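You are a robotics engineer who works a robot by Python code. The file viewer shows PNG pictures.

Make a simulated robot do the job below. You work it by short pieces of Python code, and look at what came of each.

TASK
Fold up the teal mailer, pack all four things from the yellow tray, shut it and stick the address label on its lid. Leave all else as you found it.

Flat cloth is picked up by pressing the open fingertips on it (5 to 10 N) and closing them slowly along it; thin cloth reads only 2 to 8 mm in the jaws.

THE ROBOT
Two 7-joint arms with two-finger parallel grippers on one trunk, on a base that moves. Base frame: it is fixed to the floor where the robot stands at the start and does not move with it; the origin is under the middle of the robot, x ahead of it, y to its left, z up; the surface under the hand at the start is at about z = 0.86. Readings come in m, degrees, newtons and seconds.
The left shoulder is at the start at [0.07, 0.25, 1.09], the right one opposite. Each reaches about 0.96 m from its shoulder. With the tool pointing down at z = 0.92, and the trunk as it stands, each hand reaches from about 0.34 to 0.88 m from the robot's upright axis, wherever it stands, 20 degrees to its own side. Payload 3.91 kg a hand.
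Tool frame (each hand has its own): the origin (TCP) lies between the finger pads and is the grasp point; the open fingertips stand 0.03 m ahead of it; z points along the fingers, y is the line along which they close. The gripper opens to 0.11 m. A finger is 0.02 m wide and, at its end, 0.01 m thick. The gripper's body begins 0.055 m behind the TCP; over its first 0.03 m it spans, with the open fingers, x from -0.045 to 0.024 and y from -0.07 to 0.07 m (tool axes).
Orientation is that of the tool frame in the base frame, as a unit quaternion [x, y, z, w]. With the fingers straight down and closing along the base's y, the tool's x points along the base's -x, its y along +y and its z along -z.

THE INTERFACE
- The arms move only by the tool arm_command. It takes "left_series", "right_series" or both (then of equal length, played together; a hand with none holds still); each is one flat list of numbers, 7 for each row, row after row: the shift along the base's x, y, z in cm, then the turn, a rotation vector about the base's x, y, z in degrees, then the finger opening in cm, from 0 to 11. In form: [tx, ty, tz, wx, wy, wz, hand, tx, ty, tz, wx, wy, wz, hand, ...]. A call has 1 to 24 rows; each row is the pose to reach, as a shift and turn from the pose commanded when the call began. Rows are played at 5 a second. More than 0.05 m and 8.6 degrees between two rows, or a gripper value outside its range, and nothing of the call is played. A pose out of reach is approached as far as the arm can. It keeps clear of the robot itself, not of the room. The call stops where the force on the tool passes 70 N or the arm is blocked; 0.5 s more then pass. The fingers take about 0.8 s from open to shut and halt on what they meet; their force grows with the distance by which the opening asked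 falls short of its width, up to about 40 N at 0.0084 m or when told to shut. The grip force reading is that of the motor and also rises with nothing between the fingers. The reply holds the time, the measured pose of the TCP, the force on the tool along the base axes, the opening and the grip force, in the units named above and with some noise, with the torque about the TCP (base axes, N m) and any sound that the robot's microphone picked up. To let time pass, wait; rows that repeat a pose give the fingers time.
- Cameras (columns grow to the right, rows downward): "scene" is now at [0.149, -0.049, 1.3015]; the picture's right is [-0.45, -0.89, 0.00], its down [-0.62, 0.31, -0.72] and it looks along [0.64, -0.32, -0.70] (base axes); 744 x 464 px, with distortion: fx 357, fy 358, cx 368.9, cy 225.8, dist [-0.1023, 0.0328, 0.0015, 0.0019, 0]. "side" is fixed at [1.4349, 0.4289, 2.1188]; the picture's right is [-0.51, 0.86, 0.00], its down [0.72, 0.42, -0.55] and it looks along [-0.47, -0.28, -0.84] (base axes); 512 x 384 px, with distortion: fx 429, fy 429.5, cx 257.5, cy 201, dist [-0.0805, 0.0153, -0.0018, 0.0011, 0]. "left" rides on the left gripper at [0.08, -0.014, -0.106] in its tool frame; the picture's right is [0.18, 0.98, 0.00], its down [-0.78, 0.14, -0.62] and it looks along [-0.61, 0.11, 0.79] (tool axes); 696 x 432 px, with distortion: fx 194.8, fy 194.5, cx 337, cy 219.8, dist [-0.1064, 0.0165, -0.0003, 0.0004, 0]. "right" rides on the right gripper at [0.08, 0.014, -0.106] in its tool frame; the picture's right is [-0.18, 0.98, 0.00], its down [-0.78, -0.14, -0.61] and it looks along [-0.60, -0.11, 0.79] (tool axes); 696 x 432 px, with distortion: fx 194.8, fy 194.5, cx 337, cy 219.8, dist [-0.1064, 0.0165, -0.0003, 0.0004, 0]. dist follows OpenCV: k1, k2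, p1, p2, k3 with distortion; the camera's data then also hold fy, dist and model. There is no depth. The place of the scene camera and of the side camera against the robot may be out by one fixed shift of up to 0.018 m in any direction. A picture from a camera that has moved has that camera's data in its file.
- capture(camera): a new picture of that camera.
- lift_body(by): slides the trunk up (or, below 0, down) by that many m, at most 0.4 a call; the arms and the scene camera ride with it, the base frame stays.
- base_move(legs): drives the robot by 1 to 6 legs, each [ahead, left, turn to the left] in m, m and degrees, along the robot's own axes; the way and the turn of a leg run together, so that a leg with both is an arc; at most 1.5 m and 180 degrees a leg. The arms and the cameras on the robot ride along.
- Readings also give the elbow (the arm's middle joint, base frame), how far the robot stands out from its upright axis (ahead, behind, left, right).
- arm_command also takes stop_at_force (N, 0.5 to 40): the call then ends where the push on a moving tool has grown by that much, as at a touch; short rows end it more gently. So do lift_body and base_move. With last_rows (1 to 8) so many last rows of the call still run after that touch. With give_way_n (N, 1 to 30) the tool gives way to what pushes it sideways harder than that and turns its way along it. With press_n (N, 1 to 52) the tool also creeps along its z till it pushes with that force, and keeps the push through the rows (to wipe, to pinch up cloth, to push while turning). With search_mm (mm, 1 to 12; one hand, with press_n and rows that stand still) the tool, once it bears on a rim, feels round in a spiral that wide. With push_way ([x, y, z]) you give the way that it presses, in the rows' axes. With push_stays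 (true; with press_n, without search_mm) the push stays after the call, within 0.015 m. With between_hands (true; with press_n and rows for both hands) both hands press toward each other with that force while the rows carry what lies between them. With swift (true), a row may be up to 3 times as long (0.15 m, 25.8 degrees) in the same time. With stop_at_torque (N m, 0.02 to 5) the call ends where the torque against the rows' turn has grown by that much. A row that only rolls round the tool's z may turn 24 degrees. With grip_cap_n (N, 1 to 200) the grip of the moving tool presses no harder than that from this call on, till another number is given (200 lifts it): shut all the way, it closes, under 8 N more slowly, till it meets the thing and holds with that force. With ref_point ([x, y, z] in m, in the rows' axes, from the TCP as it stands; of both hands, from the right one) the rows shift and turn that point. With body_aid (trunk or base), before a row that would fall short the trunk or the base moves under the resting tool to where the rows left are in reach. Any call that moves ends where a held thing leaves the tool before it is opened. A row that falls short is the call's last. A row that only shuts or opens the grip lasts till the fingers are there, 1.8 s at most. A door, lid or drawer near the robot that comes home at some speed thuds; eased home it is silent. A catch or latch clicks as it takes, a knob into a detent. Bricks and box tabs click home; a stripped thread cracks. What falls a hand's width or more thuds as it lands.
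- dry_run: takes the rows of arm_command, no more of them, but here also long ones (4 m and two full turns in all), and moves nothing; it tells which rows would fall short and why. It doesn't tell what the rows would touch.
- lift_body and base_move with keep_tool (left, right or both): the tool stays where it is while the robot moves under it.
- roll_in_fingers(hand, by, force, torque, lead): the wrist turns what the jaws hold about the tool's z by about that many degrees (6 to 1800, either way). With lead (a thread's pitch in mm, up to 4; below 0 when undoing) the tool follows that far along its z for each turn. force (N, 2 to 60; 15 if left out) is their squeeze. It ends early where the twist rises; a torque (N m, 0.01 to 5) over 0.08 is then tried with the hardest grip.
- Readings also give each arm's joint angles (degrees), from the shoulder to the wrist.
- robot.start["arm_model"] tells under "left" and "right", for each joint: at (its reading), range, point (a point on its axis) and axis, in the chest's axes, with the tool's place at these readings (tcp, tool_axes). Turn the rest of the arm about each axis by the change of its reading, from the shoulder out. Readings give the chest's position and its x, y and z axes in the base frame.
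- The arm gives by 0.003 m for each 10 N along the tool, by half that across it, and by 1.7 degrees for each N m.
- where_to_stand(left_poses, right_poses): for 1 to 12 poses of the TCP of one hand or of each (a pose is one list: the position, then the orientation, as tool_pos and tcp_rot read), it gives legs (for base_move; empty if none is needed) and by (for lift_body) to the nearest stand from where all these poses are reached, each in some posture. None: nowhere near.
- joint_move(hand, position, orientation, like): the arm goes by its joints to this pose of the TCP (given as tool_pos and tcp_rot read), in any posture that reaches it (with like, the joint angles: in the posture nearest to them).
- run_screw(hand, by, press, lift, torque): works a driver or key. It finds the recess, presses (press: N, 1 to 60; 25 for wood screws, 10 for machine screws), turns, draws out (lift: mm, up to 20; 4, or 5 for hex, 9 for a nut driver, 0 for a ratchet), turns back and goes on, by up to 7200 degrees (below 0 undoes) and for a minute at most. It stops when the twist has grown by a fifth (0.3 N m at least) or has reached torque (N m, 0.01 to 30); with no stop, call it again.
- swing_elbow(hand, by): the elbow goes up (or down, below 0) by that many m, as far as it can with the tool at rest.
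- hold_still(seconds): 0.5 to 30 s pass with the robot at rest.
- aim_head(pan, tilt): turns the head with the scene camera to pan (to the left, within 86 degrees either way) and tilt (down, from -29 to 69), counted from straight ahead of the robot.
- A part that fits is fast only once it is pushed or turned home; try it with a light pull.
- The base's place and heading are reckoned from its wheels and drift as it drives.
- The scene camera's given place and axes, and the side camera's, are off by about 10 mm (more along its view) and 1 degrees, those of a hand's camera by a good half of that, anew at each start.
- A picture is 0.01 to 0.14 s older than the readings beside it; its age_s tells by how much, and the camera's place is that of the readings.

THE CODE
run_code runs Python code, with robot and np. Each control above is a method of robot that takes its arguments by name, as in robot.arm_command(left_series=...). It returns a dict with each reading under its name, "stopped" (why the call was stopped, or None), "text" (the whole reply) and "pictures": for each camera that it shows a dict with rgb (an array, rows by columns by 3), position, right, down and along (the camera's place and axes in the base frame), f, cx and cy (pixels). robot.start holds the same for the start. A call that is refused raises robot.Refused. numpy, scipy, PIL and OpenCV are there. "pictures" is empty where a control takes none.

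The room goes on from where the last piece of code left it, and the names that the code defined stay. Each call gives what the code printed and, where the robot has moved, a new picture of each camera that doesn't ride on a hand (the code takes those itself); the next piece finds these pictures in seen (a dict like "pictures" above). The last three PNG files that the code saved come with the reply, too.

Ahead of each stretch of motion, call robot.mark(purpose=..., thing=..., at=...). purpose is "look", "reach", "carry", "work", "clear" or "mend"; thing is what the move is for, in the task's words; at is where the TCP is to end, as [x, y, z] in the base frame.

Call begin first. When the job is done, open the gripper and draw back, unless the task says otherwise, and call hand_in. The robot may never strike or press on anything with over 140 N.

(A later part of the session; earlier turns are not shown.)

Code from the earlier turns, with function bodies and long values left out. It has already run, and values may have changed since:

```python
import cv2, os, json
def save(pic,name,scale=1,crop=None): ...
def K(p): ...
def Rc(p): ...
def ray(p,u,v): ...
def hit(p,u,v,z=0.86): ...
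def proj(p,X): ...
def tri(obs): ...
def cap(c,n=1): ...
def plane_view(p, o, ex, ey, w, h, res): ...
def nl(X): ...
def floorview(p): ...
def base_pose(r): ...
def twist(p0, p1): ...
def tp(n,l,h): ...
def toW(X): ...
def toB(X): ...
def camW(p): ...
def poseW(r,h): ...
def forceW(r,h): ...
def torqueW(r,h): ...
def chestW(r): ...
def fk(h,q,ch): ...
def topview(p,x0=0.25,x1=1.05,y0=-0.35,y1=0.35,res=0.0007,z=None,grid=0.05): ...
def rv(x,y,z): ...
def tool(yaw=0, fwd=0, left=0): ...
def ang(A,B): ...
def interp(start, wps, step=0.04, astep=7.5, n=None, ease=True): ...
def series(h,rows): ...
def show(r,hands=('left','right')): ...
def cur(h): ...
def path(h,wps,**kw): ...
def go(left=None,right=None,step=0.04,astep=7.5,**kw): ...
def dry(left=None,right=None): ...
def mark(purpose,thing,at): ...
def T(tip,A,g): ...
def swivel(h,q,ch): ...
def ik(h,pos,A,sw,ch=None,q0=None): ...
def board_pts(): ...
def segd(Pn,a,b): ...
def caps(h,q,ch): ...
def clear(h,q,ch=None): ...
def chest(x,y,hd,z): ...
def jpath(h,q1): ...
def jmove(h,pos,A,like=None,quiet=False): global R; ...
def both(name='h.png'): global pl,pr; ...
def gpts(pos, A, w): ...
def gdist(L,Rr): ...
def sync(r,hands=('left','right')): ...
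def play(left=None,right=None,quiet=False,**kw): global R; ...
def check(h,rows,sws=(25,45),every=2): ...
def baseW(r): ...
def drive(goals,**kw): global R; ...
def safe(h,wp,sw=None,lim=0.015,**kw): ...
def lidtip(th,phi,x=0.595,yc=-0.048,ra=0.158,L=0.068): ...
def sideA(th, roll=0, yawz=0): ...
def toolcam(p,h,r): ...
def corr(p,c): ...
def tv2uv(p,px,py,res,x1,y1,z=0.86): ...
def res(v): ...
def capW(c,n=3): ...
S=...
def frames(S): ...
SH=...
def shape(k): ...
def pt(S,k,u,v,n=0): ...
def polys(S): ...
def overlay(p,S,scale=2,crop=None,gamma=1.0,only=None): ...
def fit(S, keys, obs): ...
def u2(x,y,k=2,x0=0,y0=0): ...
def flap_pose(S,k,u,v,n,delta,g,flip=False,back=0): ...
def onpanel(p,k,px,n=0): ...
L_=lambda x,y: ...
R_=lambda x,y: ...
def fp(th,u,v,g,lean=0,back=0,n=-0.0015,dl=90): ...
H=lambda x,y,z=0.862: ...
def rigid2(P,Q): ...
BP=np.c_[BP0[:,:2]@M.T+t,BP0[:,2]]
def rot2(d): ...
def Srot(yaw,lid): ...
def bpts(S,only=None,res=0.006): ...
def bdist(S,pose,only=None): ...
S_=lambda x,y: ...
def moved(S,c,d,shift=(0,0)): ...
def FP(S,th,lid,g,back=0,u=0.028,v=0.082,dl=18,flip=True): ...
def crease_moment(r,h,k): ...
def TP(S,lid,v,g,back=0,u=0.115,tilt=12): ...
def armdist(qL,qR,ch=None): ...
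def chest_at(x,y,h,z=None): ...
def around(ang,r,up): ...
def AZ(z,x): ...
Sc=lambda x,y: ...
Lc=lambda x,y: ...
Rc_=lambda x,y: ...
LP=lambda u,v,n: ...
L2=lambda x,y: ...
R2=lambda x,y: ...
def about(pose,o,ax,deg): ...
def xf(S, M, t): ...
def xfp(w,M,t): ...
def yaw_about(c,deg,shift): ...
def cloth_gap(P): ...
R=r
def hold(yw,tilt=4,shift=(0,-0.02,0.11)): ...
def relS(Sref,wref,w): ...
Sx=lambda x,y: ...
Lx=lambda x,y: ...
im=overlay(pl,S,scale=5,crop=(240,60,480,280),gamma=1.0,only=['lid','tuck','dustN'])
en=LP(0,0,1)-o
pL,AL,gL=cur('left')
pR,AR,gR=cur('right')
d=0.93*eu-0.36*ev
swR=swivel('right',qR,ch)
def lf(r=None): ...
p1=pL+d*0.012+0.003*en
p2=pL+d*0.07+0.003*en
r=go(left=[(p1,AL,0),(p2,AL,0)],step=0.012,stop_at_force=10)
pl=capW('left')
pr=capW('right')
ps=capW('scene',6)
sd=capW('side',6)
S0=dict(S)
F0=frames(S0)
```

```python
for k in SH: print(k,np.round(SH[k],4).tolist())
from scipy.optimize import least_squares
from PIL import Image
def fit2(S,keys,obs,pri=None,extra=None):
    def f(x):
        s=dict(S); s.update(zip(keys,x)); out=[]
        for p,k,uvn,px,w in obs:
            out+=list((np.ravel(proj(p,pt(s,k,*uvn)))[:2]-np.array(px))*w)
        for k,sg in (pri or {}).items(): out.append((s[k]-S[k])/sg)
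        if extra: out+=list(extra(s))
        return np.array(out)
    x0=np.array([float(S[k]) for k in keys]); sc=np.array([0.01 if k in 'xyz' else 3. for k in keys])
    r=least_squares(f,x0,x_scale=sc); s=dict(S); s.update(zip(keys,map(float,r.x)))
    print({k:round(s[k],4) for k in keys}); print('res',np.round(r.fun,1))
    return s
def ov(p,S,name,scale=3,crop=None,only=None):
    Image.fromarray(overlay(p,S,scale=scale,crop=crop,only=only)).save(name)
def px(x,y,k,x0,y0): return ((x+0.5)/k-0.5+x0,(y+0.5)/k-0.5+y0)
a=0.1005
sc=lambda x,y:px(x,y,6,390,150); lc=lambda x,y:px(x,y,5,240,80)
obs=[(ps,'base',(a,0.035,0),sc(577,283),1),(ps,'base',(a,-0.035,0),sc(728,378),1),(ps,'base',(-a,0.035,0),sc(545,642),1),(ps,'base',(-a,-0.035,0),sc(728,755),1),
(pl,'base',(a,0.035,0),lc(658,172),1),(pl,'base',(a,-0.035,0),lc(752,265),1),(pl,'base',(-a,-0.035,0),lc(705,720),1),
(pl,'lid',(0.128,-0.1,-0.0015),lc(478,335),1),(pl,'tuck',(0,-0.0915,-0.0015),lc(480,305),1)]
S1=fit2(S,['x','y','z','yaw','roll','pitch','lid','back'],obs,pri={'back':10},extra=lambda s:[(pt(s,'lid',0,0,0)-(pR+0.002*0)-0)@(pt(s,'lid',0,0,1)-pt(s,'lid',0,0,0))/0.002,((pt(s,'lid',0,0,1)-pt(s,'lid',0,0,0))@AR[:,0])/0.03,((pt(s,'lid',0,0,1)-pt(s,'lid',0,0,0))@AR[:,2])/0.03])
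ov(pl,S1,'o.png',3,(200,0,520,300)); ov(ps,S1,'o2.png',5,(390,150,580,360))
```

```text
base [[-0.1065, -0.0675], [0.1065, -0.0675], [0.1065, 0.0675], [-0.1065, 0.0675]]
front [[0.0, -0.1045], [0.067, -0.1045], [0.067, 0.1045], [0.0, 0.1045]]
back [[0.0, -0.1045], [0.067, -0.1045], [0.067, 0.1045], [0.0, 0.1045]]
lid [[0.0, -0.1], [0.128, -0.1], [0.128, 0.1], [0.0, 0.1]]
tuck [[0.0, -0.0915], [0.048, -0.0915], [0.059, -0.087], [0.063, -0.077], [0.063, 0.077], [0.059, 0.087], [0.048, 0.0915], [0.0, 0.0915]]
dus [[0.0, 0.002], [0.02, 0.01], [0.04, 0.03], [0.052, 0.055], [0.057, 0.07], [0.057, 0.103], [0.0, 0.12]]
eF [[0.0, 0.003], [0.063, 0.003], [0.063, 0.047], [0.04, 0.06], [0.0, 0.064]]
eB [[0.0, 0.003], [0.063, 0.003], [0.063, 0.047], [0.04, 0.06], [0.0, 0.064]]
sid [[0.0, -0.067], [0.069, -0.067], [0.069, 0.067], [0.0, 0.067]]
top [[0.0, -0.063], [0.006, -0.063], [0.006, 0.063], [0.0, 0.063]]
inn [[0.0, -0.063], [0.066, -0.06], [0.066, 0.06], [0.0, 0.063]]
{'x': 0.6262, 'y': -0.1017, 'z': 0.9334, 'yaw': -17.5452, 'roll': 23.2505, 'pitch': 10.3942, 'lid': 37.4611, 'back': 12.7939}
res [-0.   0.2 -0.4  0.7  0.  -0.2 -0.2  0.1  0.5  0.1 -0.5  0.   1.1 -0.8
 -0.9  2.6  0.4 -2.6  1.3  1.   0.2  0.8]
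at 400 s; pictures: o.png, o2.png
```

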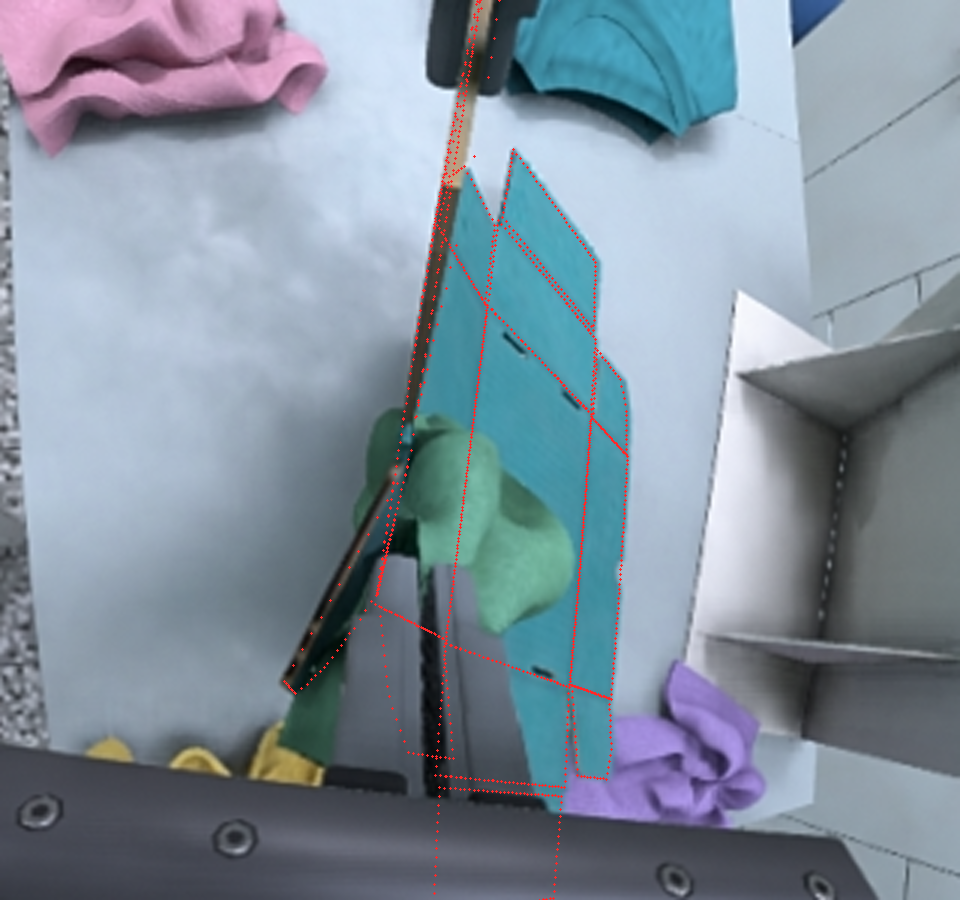

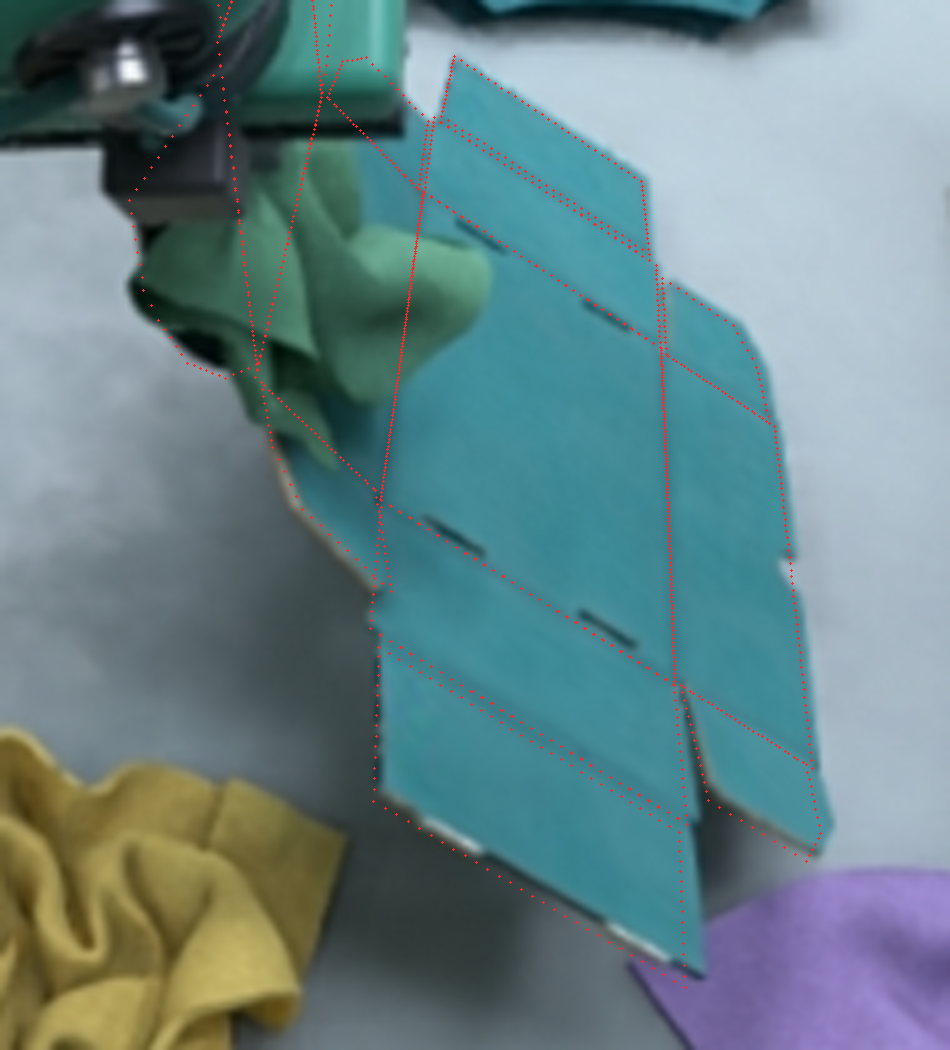

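```python
Sold=dict(S); S=S1
o=LP(0,0,0); eu=LP(1,0,0)-o; ev=LP(0,1,0)-o; en=LP(0,0,1)-o; ML=np.c_[eu,ev,en]
print(o.round(3),ML.round(3))
lf()
pR,AR,_=cur('right'); print('right tcp lid',(ML.T@(pR-o)).round(4),(ML.T@AR).round(2))
pL,AL,_=cur('left'); print((ML.T@AL).round(2))
print('cam lid',(ML.T@(np.array(pl['position'])-o)).round(3))
def ray(p,u,v):
    a=hit(p,u,v,0.9); c=np.array(p['position']); d=a-c; return c,d/np.linalg.norm(d)
for nm,xy in dict(t1top=(470,282),t1left=(410,370),t2left=(388,465),inn=(520,292)).items():
    c,dd=ray(pl,*lc(*xy)); c=ML.T@(c-o); dd=ML.T@dd
    print(nm,[ (c+dd*(uu-c[0])/dd[0]).round(3).tolist() for uu in (0.1,0.07,0.04,0.01)])
# side camera: small spot where cloth enters the lid
c,dd=ray(sd,*px(372,497,7,200,210)); c=c-np.array([0,0.022,0]); c=ML.T@(c-o); dd=ML.T@dd; print('side',c,(c-dd*c[2]/dd[2]).round(3))
P=bpts(S); print(P[:,2].min(), P[P[:,2].argmin()])
print(R['right_wrist_torque'])
```

```text
[0.668 0.007 0.999] [[ 0.237  0.949 -0.208]
 [ 0.225 -0.262 -0.939]
 [ 0.945 -0.175  0.275]]
tip lid [ 0.1044 -0.126   0.0084] F lid [-2.5  3.3 -0.7] Fr lid [ 2.1 -1.4  0.1] w 0.0024 14.8 stopped in row 6 (left hand): the force on the tool changed by as much as was asked; the commanded pose now lies on the row's line, as far along as the tool got
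right tcp lid [ 0.1399  0.0429 -0.002 ] [[ 0.33  0.02 -0.94]
 [ 0.94 -0.01  0.33]
 [ 0.01  1.    0.02]]
[[ 0.72 -0.01 -0.69]
 [ 0.69  0.01  0.72]
 [ 0.    1.   -0.02]]
cam lid [ 0.247 -0.166 -0.005]
Traceback (most recent call last):
  File "code2", line 12, in hit
    d=ray(p,u,v); o=np.array(p['position']); return o+d*(z-o[2])/d[2]
  File "code146", line 9, in ray
    a=hit(p,u,v,0.9); c=np.array(p['position']); d=a-c; return c,d/np.linalg.norm(d)
  File "code2", line 12, in hit
    d=ray(p,u,v); o=np.array(p['position']); return o+d*(z-o[2])/d[2]
  File "code146", line 9, in ray
    a=hit(p,u,v,0.9); c=np.array(p['position']); d=a-c; return c,d/np.linalg.norm(d)
RecursionError: maximum recursion depth exceeded
at 400 s; pictures: none, as the robot has not moved
```

```python
print([k for k in pl])
def ray(p,u,v):
    K=np.array([[p['f'],0,p['cx']],[0,p.get('fy',p['f']),p['cy']],[0,0,1.]])
    x=cv2.undistortPointsIter(np.array([[[u,v]]],float),K,np.array(p['dist'],float),None,None,(cv2.TERM_CRITERIA_COUNT|cv2.TERM_CRITERIA_EPS,100,1e-9))[0,0] if hasattr(cv2,'undistortPointsIter') else None
    if x is None:
        x0=np.array([(u-K[0,2])/K[0,0],(v-K[1,2])/K[1,1]]); x=x0.copy(); k1,k2,p1,p2,k3=p['dist']
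        for _ in range(60):
            r2=x@x; f=1+k1*r2+k2*r2*r2+k3*r2**3
            dx=np.array([2*p1*x[0]*x[1]+p2*(r2+2*x[0]**2),p1*(r2+2*x[1]**2)+2*p2*x[0]*x[1]]); x=(x0-dx)/f
    d=x[0]*np.array(p['right'])+x[1]*np.array(p['down'])+np.array(p['along'])
    return d/np.linalg.norm(d)
for p in (pl,ps,sd):
    for uv in ((50,40),(400,300)):
        print(np.round(proj(p,np.array(p['position'])+0.5*ray(p,*uv)),2),uv)
for nm,xy in dict(t1top=(470,282),t1left=(410,370),t2left=(388,465),inn=(520,292)).items():
    c=np.array(pl['position']); dd=ray(pl,*lc(*xy)); c=ML.T@(c-o); dd=ML.T@dd
    print(nm,[ (c+dd*(uu-c[0])/dd[0]).round(3).tolist() for uu in (0.1,0.07,0.04,0.01)])
c=np.array(sd['position'])-np.array([0,0.022,0]); dd=ray(sd,*px(372,497,7,200,210)); c=ML.T@(c-o); dd=ML.T@dd; print('side',c,(c-dd*c[2]/dd[2]).round(3))
P=bpts(S); print(P[:,2].min(), P[P[:,2].argmin()])
print(R['right_wrist_torque'])
```

```text
['position', 'right', 'down', 'along', 'f', 'cx', 'cy', 'fy', 'dist', 'model', 'age_s', 'rgb']
[[50. 40.]] (50, 40)
[[400. 300.]] (400, 300)
[[50. 40.]] (50, 40)
[[400. 300.]] (400, 300)
[[50. 40.]] (50, 40)
[[400. 300.]] (400, 300)
t1top [[0.1, -0.073, -0.003], [0.07, -0.054, -0.002], [0.04, -0.035, -0.002], [0.01, -0.016, -0.002]]
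t1left [[0.1, -0.09, -0.01], [0.07, -0.075, -0.011], [0.04, -0.06, -0.012], [0.01, -0.045, -0.013]]
t2left [[0.1, -0.107, -0.011], [0.07, -0.095, -0.013], [0.04, -0.084, -0.014], [0.01, -0.072, -0.015]]
inn [[0.1, -0.073, 0.006], [0.07, -0.054, 0.008], [0.04, -0.035, 0.01], [0.01, -0.016, 0.012]]
side [ 1.04   -0.6304  0.0954] [ 0.053 -0.042  0.   ]
0.8581046738944839 [ 0.7281 -0.2491  0.8581]
[0.33, -0.21, -0.1]
at 400 s; pictures: none, as the robot has not moved
```

```python
from scipy.spatial.transform import Rotation as Rot
def rot(ax,deg): return Rot.from_rotvec(np.radians(deg)*np.array(ax)/np.linalg.norm(ax)).as_matrix()
qL=R['left_joint angles']; qR=R['right_joint angles']; ch=chestW(R); swL=swivel('left',qL,ch)
tip=pL+0.03*AL[:,2]
def chk(pose,q0=None,sw=None):
    q,e=ik('left',pose[0],pose[1],swL if sw is None else sw,None,qL if q0 is None else q0)
    cam=pose[0]+pose[1]@np.array([0.08,-0.014,-0.106])
    print(pose[0].round(3),'q',np.round(q),'e',round(float(e),4),'arm',armdist(q,qR),'g',gdist((pose[0],pose[1],0.003),(pR,AR,0.003)),'door',clear('left',q)[1],'cam',(ML.T@(cam-o)).round(3),'bd',bdist(S,(pose[0],pose[1],0.003)))
for a in (0,20,35,45,55):
    for sg in (1,):
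        M=rot(ev,a)
        if (ML.T@M@eu)[2]>0: M=rot(ev,-a)
        chk(T(tip,M@AL,0))
```

```text
[0.556 0.065 1.146] q [  66.   10.  -68.  109. -139.   90.   75.] e 0.0 arm 0.049 g 0.071 door 0.238 cam [ 0.256 -0.17  -0.003] bd (0.003, array([0.585, 0.07 , 1.125]))
[0.557 0.072 1.143] q [  63.   17.  -67.  112. -136.   73.   86.] e 0.0 arm 0.082 g 0.071 door 0.247 cam [ 0.243 -0.17  -0.054] bd (0.004, array([0.577, 0.071, 1.114]))
[0.558 0.076 1.139] q [  60.   21.  -67.  114. -136.   60.   94.] e 0.0 arm 0.1 g 0.075 door 0.249 cam [ 0.222 -0.17  -0.088] bd (0.004, array([0.582, 0.067, 1.113]))
[0.558 0.078 1.136] q [  57.   24.  -67.  114. -138.   51.  100.] e 0.0 arm 0.11 g 0.084 door 0.251 cam [ 0.204 -0.17  -0.107] bd (0.003, array([0.562, 0.082, 1.115]))
[0.557 0.08  1.133] q [  55.   26.  -67.  114. -141.   42.  107.] e 0.0 arm 0.119 g 0.098 door 0.242 cam [ 0.182 -0.17  -0.123] bd (0.002, array([0.581, 0.066, 1.108]))
at 400 s; pictures: none, as the robot has not moved
```

```python
M=rot(ev,42)
if (ML.T@M@eu)[2]>0: M=rot(ev,-42)
AV=M@AL
w=T(tip+0.002*en,AV,0)
mark('mend','green cloth caught on the mailer lid',w[0])
r=go(left=[w],step=0.02,astep=6)
lf(r)
pl=capW('left',5); save(pl,'l.png',6,crop=(240,90,440,270)); ov(pl,S,'o.png',3,(150,0,520,300))
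```

```text
t 402.1 stopped: None
  left tcp [0.5574 0.0776 1.1361] tip [0.5717 0.0559 1.1211] z [ 0.48 -0.72 -0.5 ] F [ 2.7 -1.2 -2.5] T [0.13 0.01 0.1 ] w 0.0025 gf 15.6 
     elbow [0.35 0.52 1.05] [46.0, 16.8, -53.1, 114.7, -139.6, 63.1, 86.4]
  >> left joints allow a turn about the tool's z of: [330.0, -110.0]
tip lid [ 0.1044 -0.126   0.0104] F lid [-2.   3.3 -0.1] Fr lid [ 2.  -2.9  1.2] w 0.0025 15.6 None
at 402 s; pictures: scene, side, l.png, o.png
```

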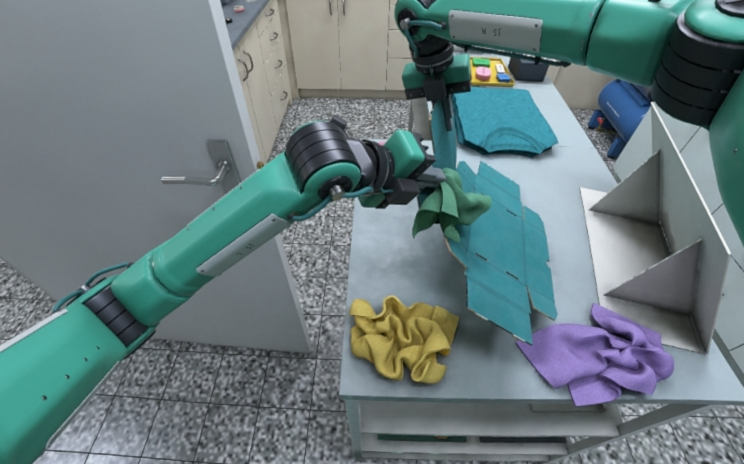

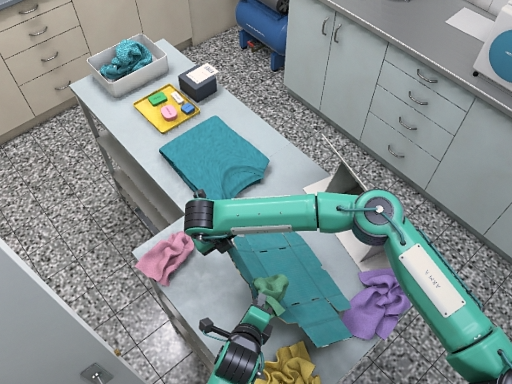

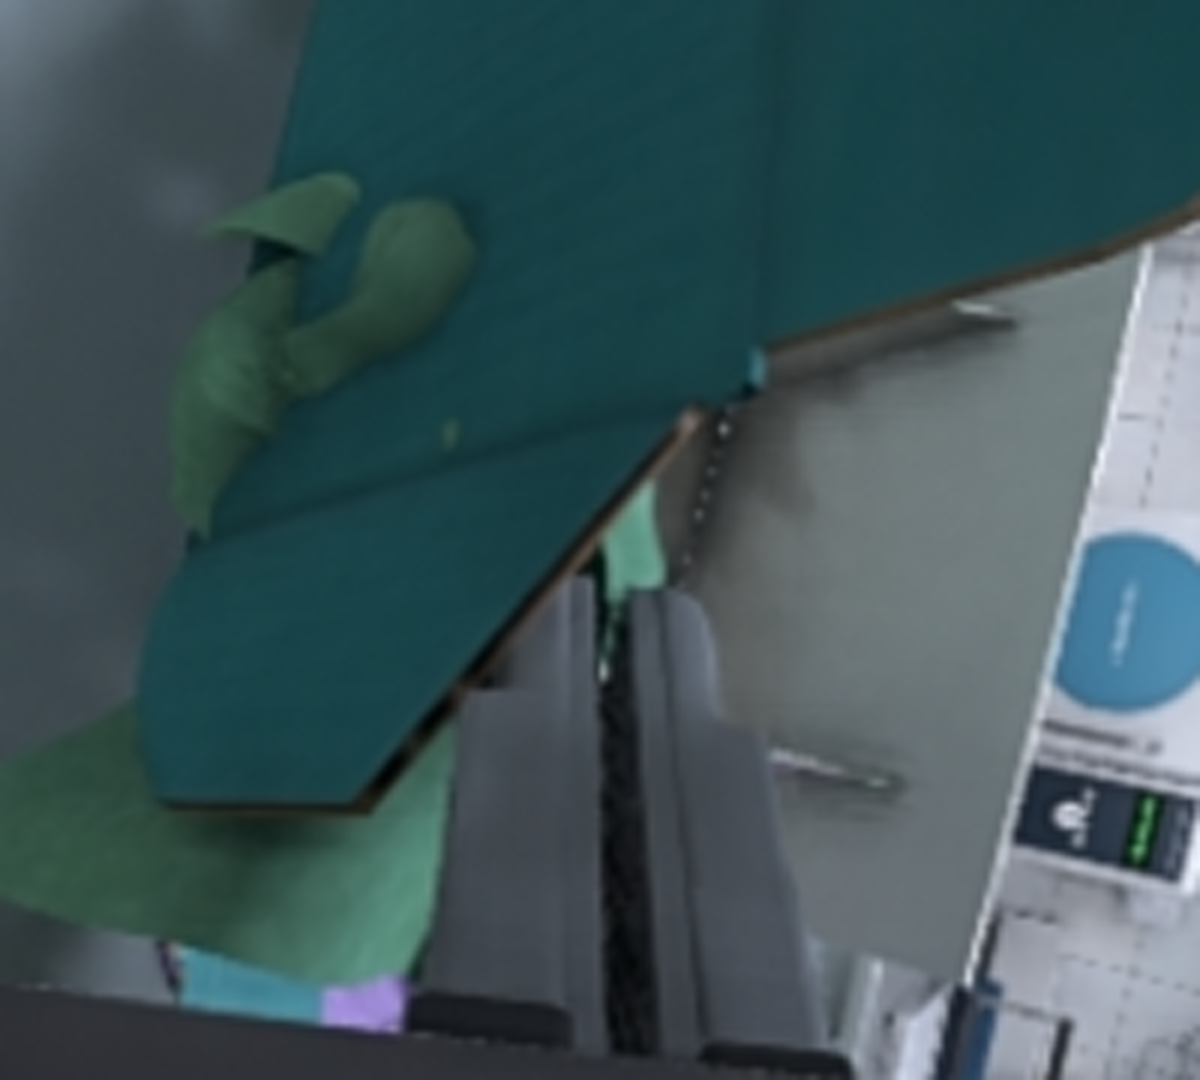

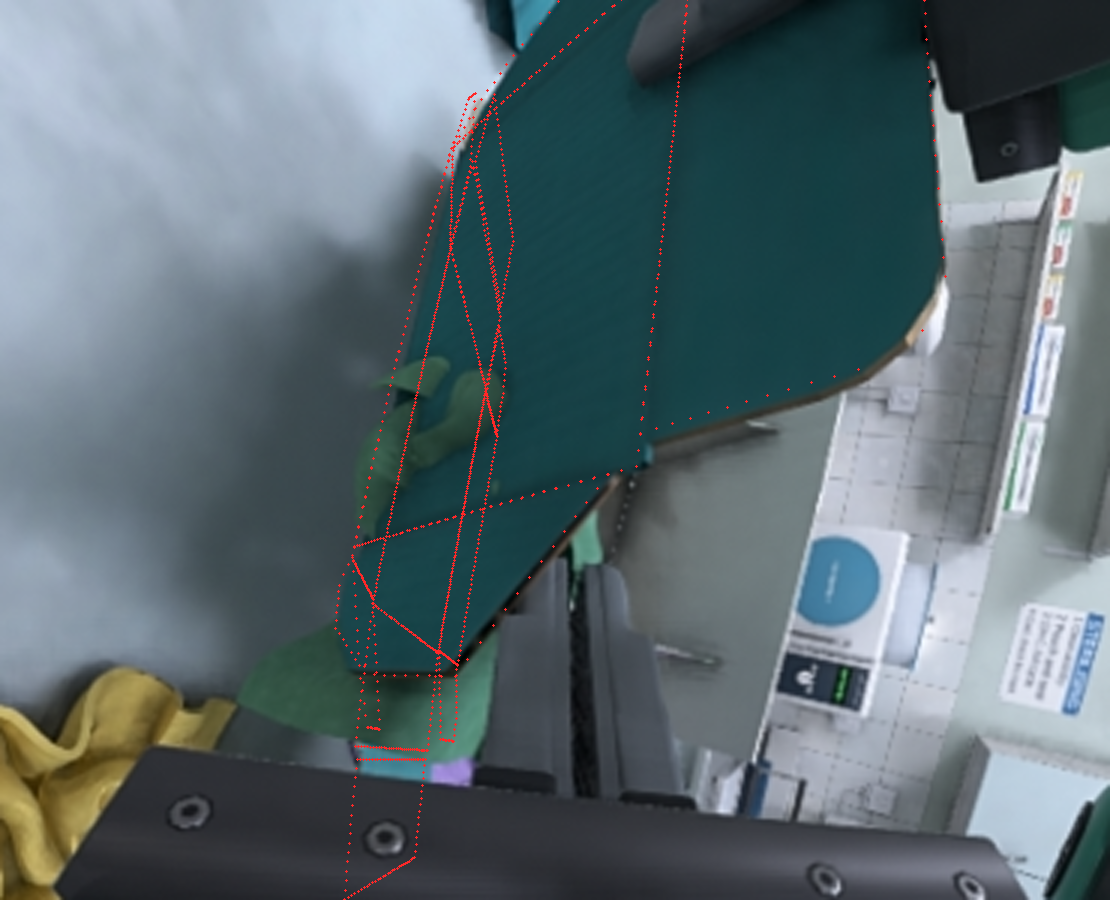

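```python
def lidview(p,name,n=-0.003,u0=-0.03,u1=0.14,v0=-0.17,v1=0.0,res=0.00018,gain=2.4):
    o=LP(0,0,n); eu=LP(1,0,n)-o; ev=LP(0,1,n)-o
    vs=np.arange(v1,v0,-res); us=np.arange(u1,u0,-res)
    V,U=np.meshgrid(vs,us); X=o+U[...,None]*eu+V[...,None]*ev
    uv=proj(p,X.reshape(-1,3)).reshape(U.shape+(2,)).astype(np.float32)
    im=cv2.remap(np.asarray(p['rgb']).astype(np.float32),uv[...,0],uv[...,1],cv2.INTER_CUBIC)
    im=np.clip(im*gain,0,255).astype(np.uint8)
    for u in np.arange(-0.02,0.141,0.02):
        y=int((u1-u)/res); cv2.line(im,(0,y),(25,y),(255,255,0),1); cv2.putText(im,'%.2f'%u,(27,y+4),0,0.45,(255,255,0),1)
        for v in np.arange(-0.16,0.001,0.02): cv2.circle(im,(int((v1-v)/res),y),1,(255,0,0),-1)
    for v in np.arange(-0.16,0.001,0.02):
        x=int((v1-v)/res); cv2.putText(im,'%.2f'%v,(x-18,14),0,0.45,(255,255,0),1)
    if name: Image.fromarray(im).save(name)
    return im
pl=capW('left',12); V0=lidview(pl,'v.png'); plV0=pl
```

```text
at 405 s; pictures: v.png
```

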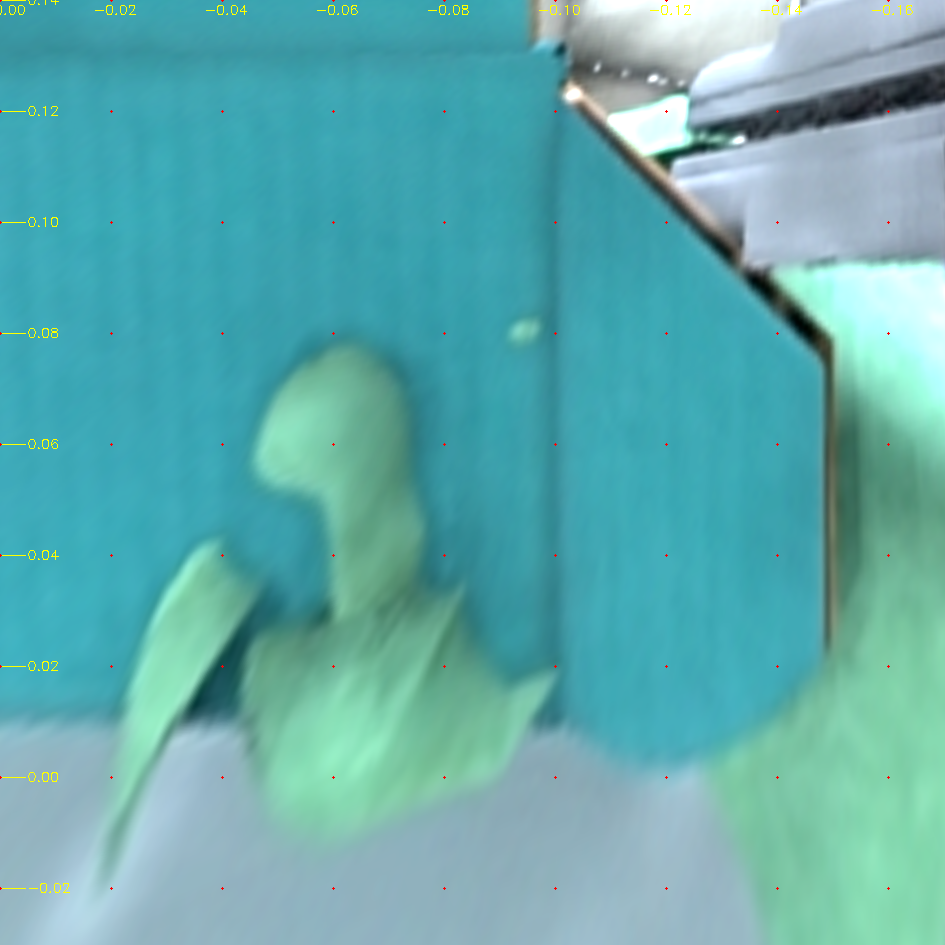

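```python
am=robot.start['arm_model']
print({h:[j['range'] for j in am[h]['joints']] if 'joints' in am[h] else list(am[h].keys()) for h in ('left','right')})
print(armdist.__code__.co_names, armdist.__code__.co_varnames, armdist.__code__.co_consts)
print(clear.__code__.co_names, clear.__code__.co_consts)
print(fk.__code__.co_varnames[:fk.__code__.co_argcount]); out=fk('left',R['left_joint angles'],chestW(R)); print([np.shape(x) for x in out]); print(np.round(out[-1],3) if np.ndim(out[-1])==2 else out)
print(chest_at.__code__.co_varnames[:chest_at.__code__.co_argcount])
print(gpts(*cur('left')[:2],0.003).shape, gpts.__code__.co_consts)
```

```text
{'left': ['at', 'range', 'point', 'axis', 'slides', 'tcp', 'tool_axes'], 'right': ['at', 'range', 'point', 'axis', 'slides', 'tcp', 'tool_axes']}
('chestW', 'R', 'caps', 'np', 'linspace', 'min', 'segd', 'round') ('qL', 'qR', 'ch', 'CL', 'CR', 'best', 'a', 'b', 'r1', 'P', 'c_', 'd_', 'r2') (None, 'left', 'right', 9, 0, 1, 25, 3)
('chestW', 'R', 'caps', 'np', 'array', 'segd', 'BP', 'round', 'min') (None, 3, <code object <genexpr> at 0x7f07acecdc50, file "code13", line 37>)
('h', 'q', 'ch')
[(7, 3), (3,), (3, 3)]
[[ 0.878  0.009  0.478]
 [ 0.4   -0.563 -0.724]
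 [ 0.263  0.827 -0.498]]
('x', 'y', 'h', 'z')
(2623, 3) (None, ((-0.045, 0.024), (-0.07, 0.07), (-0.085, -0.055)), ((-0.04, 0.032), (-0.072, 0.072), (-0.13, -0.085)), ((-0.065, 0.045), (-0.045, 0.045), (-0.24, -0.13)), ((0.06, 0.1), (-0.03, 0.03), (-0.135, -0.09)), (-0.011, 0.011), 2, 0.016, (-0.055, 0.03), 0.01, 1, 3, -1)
at 405 s; pictures: none, as the robot has not moved
```

```python
print(am['left']['range'],am['right']['range'])
ch=chestW(R); qL=R['left_joint angles']; qR=R['right_joint angles']
print([(np.round(a,3).tolist(),np.round(b,3).tolist(),r_) for a,b,r_ in caps('left',qL,ch)])
o=LP(0,0,0); eu=LP(1,0,0)-o; ev=LP(0,1,0)-o; en=LP(0,0,1)-o; ML=np.c_[eu,ev,en]
pR,AR,_=cur('right'); pL,AL,_=cur('left')
relRp=ML.T@(pR-o); relRA=ML.T@AR; print(relRp)
def lidG(P,psi,inc=75,pitch=0):
    # lid axes for yaw psi, inclination inc; right TCP at P
    M=rot([0,0,1],psi)@np.c_[[0,np.cos(np.radians(inc)),np.sin(np.radians(inc))],[1,0,0],[0,-np.sin(np.radians(inc)),np.cos(np.radians(inc))]]
    M=rot(M[:,2],pitch)@M
    return np.array(P)-M@relRp,M
def Rpose(G): return (G[0]+G[1]@relRp,G[1]@relRA,0)
def Lpose(G,tipl,zl,xl):
    A=AZ(G[1]@np.array(zl),G[1]@np.array(xl)); return T(G[0]+G[1]@np.array(tipl),A,0)
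def SfromG(G,lid=10,back=0,S=S):
    s=dict(S); s.update(lid=lid,back=back,front=0)
    def f(x):
        s.update(zip(['x','y','z','yaw','roll','pitch'],x))
        return np.r_[pt(s,'lid',0,0,0)-G[0],pt(s,'lid',0.2,0,0)-G[0]-0.2*G[1][:,0],pt(s,'lid',0,0.2,0)-G[0]-0.2*G[1][:,1]]
    r=least_squares(f,[0.6,-0.05,1.1,-30,50,0]); f(r.x); return s
def capdist(h,q,P,ch):
    return round(min(segd(P,a,b).min()-r_ for a,b,r_ in caps(h,q,ch)[:-1]),3)
ch2=(ch[0]+np.array([0,0,0.19]),ch[1])
for psi in (-30,-45,-60):
  G=lidG((0.76,0.04,1.39),psi); wR=Rpose(G); s=SfromG(G); P=bpts(s,res=0.012)
  q2,e=ik('right',wR[0],wR[1],swR,ch2,qR); print('psi',psi,'R',np.round(q2),round(e,4),'zmin',P[:,2].min().round(3),'board',np.min(np.linalg.norm(P[::5,None]-BP[None,::3],axis=2)).round(3),'Rarm-blank',capdist('right',q2,P,ch2))
  for zl,xl in (((-0.35,0.65,-0.67),(1,0,0)),((-0.5,0.5,-0.7),(1,0,0))):
    q=qL
    for tipl in ((0.06,-0.08,0.015),(0.01,0.02,0.012),(-0.1,-0.01,0.03),(-0.25,-0.03,0.06),(-0.38,-0.03,0.08)):
        w=Lpose(G,tipl,zl,xl); q,e=ik('left',w[0],w[1],-30,ch2,q)
        print('   ',tipl,w[0].round(2),np.round(q),round(e,3),'arm',armdist(q,q2,ch2),'g',gdist((w[0],w[1],0.003),(wR[0],wR[1],0.003)),'bd',bdist(s,(w[0],w[1],0.003))[0],'Larm-blank',capdist('left',q,P,ch2))
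```

```text
[[-66.0, 170.0], [-23.0, 147.0], [-147.0, 147.0], [2.0, 144.0], [-164.0, 164.0], [-115.0, 115.0], [-172.0, 172.0]] [[-66.0, 170.0], [-23.0, 147.0], [-147.0, 147.0], [2.0, 144.0], [-164.0, 164.0], [-115.0, 115.0], [-172.0, 172.0]]
[([0.063, 0.404, 1.308], [0.346, 0.515, 1.047], 0.07), ([0.346, 0.515, 1.047], [0.464, 0.216, 1.232], 0.06), ([0.464, 0.216, 1.232], [0.498, 0.165, 1.197], 0.05), ([0.503, 0.165, 1.142], [0.504, 0.114, 1.217], 0.045), ([0.564, 0.186, 1.211], [0.577, 0.192, 1.214], 0.025)]
[ 0.1399  0.0429 -0.002 ]
psi -30 R [ 104.   12. -106.   61.  -94.   97.   76.] 0.0 zmin 1.012 board 0.279 Rarm-blank -0.014
    (0.06, -0.08, 0.015) [0.61 0.06 1.33] [  75.    1.  -86.   97. -164.  105.  104.] 0.027 arm 0.061 g 0.086 bd 0.003 Larm-blank 0.052
    (0.01, 0.02, 0.012) [0.69 0.01 1.28] [  75.   -9.  -90.   73. -164.   89.  104.] 0.032 arm 0.038 g 0.034 bd 0.003 Larm-blank 0.019
    (-0.1, -0.01, 0.03) [ 0.64 -0.02  1.18] [  71.  -13. -102.   70. -164.   88.  116.] 0.042 arm 0.149 g 0.143 bd 0.002 Larm-blank 0.02
    (-0.25, -0.03, 0.06) [ 0.59 -0.07  1.04] [  61.  -23. -116.   54. -164.   79.  127.] 0.736 arm 0.259 g 0.274 bd 0.004 Larm-blank 0.013
    (-0.38, -0.03, 0.08) [ 0.56 -0.11  0.92] [  53.  -23. -120.   47. -164.   64.  129.] 4.652 arm 0.306 g 0.393 bd 0.069 Larm-blank 0.019
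    (0.06, -0.08, 0.015) [0.61 0.06 1.34] [  68.   -4.  -72.   91. -164.  112.   96.] 0.002 arm 0.037 g 0.056 bd 0.004 Larm-blank 0.057
    (0.01, 0.02, 0.012) [0.7  0.   1.29] [  70.  -13.  -76.   65. -164.   95.   96.] 0.006 arm 0.012 g 0.012 bd 0.003 Larm-blank 0.03
    (-0.1, -0.01, 0.03) [ 0.65 -0.02  1.19] [  65.  -15.  -87.   64. -164.   92.  106.] 0.013 arm 0.125 g 0.113 bd 0.001 Larm-blank 0.034
    (-0.25, -0.03, 0.06) [ 0.6  -0.07  1.05] [  57.  -23. -102.   50. -164.   81.  118.] 0.667 arm 0.248 g 0.249 bd 0.004 Larm-blank 0.029
    (-0.38, -0.03, 0.08) [ 0.57 -0.12  0.93] [  50.  -23. -109.   44. -164.   64.  124.] 4.358 arm 0.304 g 0.369 bd 0.064 Larm-blank 0.021
psi -45 R [ 103.    9. -106.   53.  -92.  102.   86.] 0.0 zmin 1.012 board 0.243 Rarm-blank -0.014
    (0.06, -0.08, 0.015) [0.62 0.1  1.33] [  73.   12.  -83.  106. -164.   90.   93.] 0.038 arm 0.078 g 0.086 bd 0.003 Larm-blank 0.052
    (0.01, 0.02, 0.012) [0.68 0.02 1.28] [  75.    0.  -89.   84. -164.   79.   96.] 0.048 arm 0.038 g 0.034 bd 0.003 Larm-blank 0.019
    (-0.1, -0.01, 0.03) [0.63 0.01 1.18] [  76.   -3. -108.   85. -164.   77.  115.] 0.083 arm 0.149 g 0.143 bd 0.002 Larm-blank 0.02
    (-0.25, -0.03, 0.06) [ 0.57 -0.02  1.04] [  70.  -16. -128.   73. -164.   74.  134.] 0.084 arm 0.271 g 0.274 bd 0.004 Larm-blank 0.02
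    (-0.38, -0.03, 0.08) [ 0.53 -0.06  0.92] [  57.  -23. -135.   54. -164.   65.  136.] 1.873 arm 0.299 g 0.393 bd 0.069 Larm-blank 0.064
    (0.06, -0.08, 0.015) [0.62 0.1  1.34] [  66.    6.  -69.  101. -162.  101.   84.] 0.0 arm 0.051 g 0.056 bd 0.004 Larm-blank 0.057
    (0.01, 0.02, 0.012) [0.69 0.02 1.29] [  67.   -5.  -73.   77. -164.   89.   84.] 0.002 arm 0.012 g 0.012 bd 0.003 Larm-blank 0.03
    (-0.1, -0.01, 0.03) [0.63 0.01 1.19] [  64.   -4.  -88.   80. -164.   85.   98.] 0.02 arm 0.125 g 0.113 bd 0.001 Larm-blank 0.034
    (-0.25, -0.03, 0.06) [ 0.57 -0.02  1.05] [  61.  -12. -108.   70. -164.   78.  116.] 0.042 arm 0.262 g 0.249 bd 0.004 Larm-blank 0.035
    (-0.38, -0.03, 0.08) [ 0.53 -0.06  0.93] [  51.  -23. -121.   47. -164.   66.  125.] 0.223 arm 0.302 g 0.369 bd 0.064 Larm-blank 0.07
psi -60 R [ 101.    6. -106.   45.  -88.  106.   96.] 0.0 zmin 1.012 board 0.219 Rarm-blank -0.014
    (0.06, -0.08, 0.015) [0.64 0.14 1.33] [  60.   19.  -66.  109. -163.   75.   68.] 0.0 arm 0.093 g 0.086 bd 0.003 Larm-blank 0.052
    (0.01, 0.02, 0.012) [0.68 0.04 1.28] [  69.    8.  -82.   91. -164.   66.   80.] 0.049 arm 0.038 g 0.034 bd 0.003 Larm-blank 0.019
    (-0.1, -0.01, 0.03) [0.63 0.05 1.18] [  86.    3. -119.   94. -164.   61.  119.] 0.281 arm 0.147 g 0.143 bd 0.002 Larm-blank 0.021
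    (-0.25, -0.03, 0.06) [0.56 0.03 1.04] [  86.  -18. -147.   86. -164.   63.  152.] 0.478 arm 0.218 g 0.274 bd 0.004 Larm-blank 0.024
    (-0.38, -0.03, 0.08) [0.51 0.   0.92] [  66.  -21. -147.   68. -164.   62.  143.] 1.644 arm 0.281 g 0.393 bd 0.069 Larm-blank 0.076
    (0.06, -0.08, 0.015) [0.64 0.13 1.34] [  64.   14.  -66.  104. -154.   88.   70.] 0.0 arm 0.065 g 0.056 bd 0.004 Larm-blank 0.057
    (0.01, 0.02, 0.012) [0.69 0.04 1.29] [  65.    2.  -71.   85. -159.   79.   71.] 0.0 arm 0.012 g 0.012 bd 0.003 Larm-blank 0.03
    (-0.1, -0.01, 0.03) [0.63 0.04 1.19] [  61.    6.  -84.   90. -164.   75.   85.] 0.024 arm 0.125 g 0.113 bd 0.001 Larm-blank 0.034
    (-0.25, -0.03, 0.06) [0.56 0.03 1.05] [  69.   -2. -116.   85. -164.   68.  116.] 0.111 arm 0.277 g 0.249 bd 0.004 Larm-blank 0.036
    (-0.38, -0.03, 0.08) [0.52 0.   0.93] [  63.  -15. -136.   69. -164.   61.  134.] 0.109 arm 0.316 g 0.369 bd 0.064 Larm-blank 0.072
at 405 s; pictures: none, as the robot has not moved
```

```python
import time
t0=time.time()
ch2=(ch[0]+np.array([0,0,0.10]),ch[1])
def best_left(G,s,tipl,wR,q2,chx,n=3):
    out=[]; P=bpts(s,res=0.012)
    for a in (-0.75,-0.6,-0.45,-0.3):
      for c in (0.35,0.5,0.62):
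        b2=1-a*a-c*c
        if b2<0: continue
        zl=(a,np.sqrt(b2),-c)
        for xl in ((1,0,0),(0.5,0.5,0.7),(0,0,1)):
            w=Lpose(G,tipl,zl,xl); GP=gpts(w[0],w[1],0.003); GP=GP[((GP-w[0])@w[1][:,2])<-0.05][::3]
            from scipy.spatial import cKDTree
            bd=cKDTree(P).query(GP)[0].min()
            if bd<0.012: continue
            g=gdist((w[0],w[1],0.003),(wR[0],wR[1],0.003))
            if g<0.02: continue
            for sw in (-30,0):
                q,e=ik('left',w[0],w[1],sw,chx,qL)
                lo,hi=np.array(am['left']['range']).T; m=np.minimum(q-lo,hi-q).min()
                if e<1e-3: out.append((round(m),np.round(zl,2).tolist(),xl,sw,np.round(q).tolist(),round(bd,3),g,armdist(q,q2,chx)))
    out.sort(key=lambda x:-min(x[0],x[-1]*600)); 
    for x in out[:n]: print('    ',x)
for psi in (-45,):
    for zP,tipl,lid in ((1.25,(0.02,0.02,0.012),20),(1.36,(-0.12,-0.01,0.03),10),(1.36,(-0.3,-0.03,0.065),10)):
        G=lidG((0.72,0.07,zP),psi); wR=Rpose(G); s=SfromG(G,lid); q2,e=ik('right',wR[0],wR[1],swR,ch2,qR); print(psi,zP,tipl,np.round(q2),round(e,4))
        best_left(G,s,tipl,wR,q2,ch2); print(time.time()-t0)
```

```text
-45 1.25 (0.02, 0.02, 0.012) [ 100.   10. -107.   64.  -91.  100.   96.] 0.0
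     (8, [-0.45, 0.64, -0.62], (0, 0, 1), 0, [80.0, 6.0, -99.0, 93.0, -156.0, 75.0, -9.0], np.float64(0.03), 0.035, np.float64(0.031))
     (5, [-0.45, 0.74, -0.5], (0, 0, 1), 0, [79.0, 11.0, -99.0, 96.0, -159.0, 65.0, -7.0], np.float64(0.016), 0.043, np.float64(0.032))
1.1568307876586914
-45 1.36 (-0.12, -0.01, 0.03) [ 108.    9. -104.   60.  -88.  107.   91.] 0.0
     (27, [-0.75, 0.43, -0.5], (0, 0, 1), 0, [82.0, 4.0, -97.0, 92.0, -129.0, 76.0, -31.0], np.float64(0.023), 0.103, np.float64(0.124))
     (21, [-0.6, 0.51, -0.62], (1, 0, 0), 0, [81.0, 2.0, -99.0, 94.0, -143.0, 82.0, 109.0], np.float64(0.019), 0.11, np.float64(0.131))
     (21, [-0.6, 0.51, -0.62], (0.5, 0.5, 0.7), 0, [81.0, 2.0, -99.0, 94.0, -143.0, 82.0, 36.0], np.float64(0.013), 0.133, np.float64(0.154))
4.105929374694824
-45 1.36 (-0.3, -0.03, 0.065) [ 108.    9. -104.   60.  -88.  107.   91.] 0.0
     (18, [-0.75, 0.43, -0.5], (0, 0, 1), 0, [70.0, -5.0, -110.0, 85.0, -143.0, 70.0, -18.0], np.float64(0.023), 0.26, np.float64(0.253))
     (11, [-0.75, 0.23, -0.62], (1, 0, 0), 0, [70.0, -12.0, -109.0, 75.0, -133.0, 81.0, 124.0], np.float64(0.033), 0.243, np.float64(0.235))
     (11, [-0.75, 0.23, -0.62], (0.5, 0.5, 0.7), 0, [70.0, -12.0, -109.0, 75.0, -133.0, 81.0, 31.0], np.float64(0.02), 0.272, np.float64(0.235))
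7.649884223937988
at 405 s; pictures: none, as the robot has not moved
```

```python
ps=capW('scene',3); sd=capW('side',3)
def tv(p,name=None,S=None,x0=0.28,x1=1.08,y0=-0.45,y1=0.28,res=0.0008,z=0.862,dy=0,only=None):
    # plan view: x up, y left
    xs=np.arange(x1,x0,-res); ys=np.arange(y1,y0,-res); Y,X=np.meshgrid(ys,xs)
    Pn=np.stack([X,Y+dy,np.full_like(X,z)],-1)
    uv=proj(p,Pn.reshape(-1,3)).reshape(X.shape+(2,)).astype(np.float32)
    im=cv2.remap(np.asarray(p['rgb']).astype(np.float32),uv[...,0],uv[...,1],cv2.INTER_CUBIC); im=np.ascontiguousarray(np.clip(im,0,255).astype(np.uint8))
    f=lambda x,y:(int(round((y1-y)/res)),int(round((x1-x)/res)))
    for x in np.arange(np.ceil(x0*20)/20,x1,0.05):
        cv2.putText(im,'%.2f'%x,(2,f(x,0)[1]+4),0,0.4,(255,255,0),1)
        for y in np.arange(np.ceil(y0*20)/20,y1,0.05): cv2.circle(im,f(x,y),1,(255,255,0),-1)
    for y in np.arange(np.ceil(y0*20)/20,y1,0.05): cv2.putText(im,'%.2f'%y,(f(0,y)[0]-18,12),0,0.4,(255,255,0),1)
    if S is not None:
        for k,Pp in polys(S).items():
            if only and k not in only: continue
            cv2.polylines(im,[np.array([f(a[0],a[1]) for a in Pp])],True,(255,0,0),1)
    if name: Image.fromarray(im).save(name)
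    return im
St=dict(S); St.update(x=0.715,y=-0.095,z=0.861,yaw=-3,roll=0,pitch=0,lid=0,back=0,front=0,dustN=0)
tv(ps,'t1.png',St); tv(sd,'t2.png',St,dy=0.022);
```

```text
at 408 s; pictures: t1.png, t2.png
```

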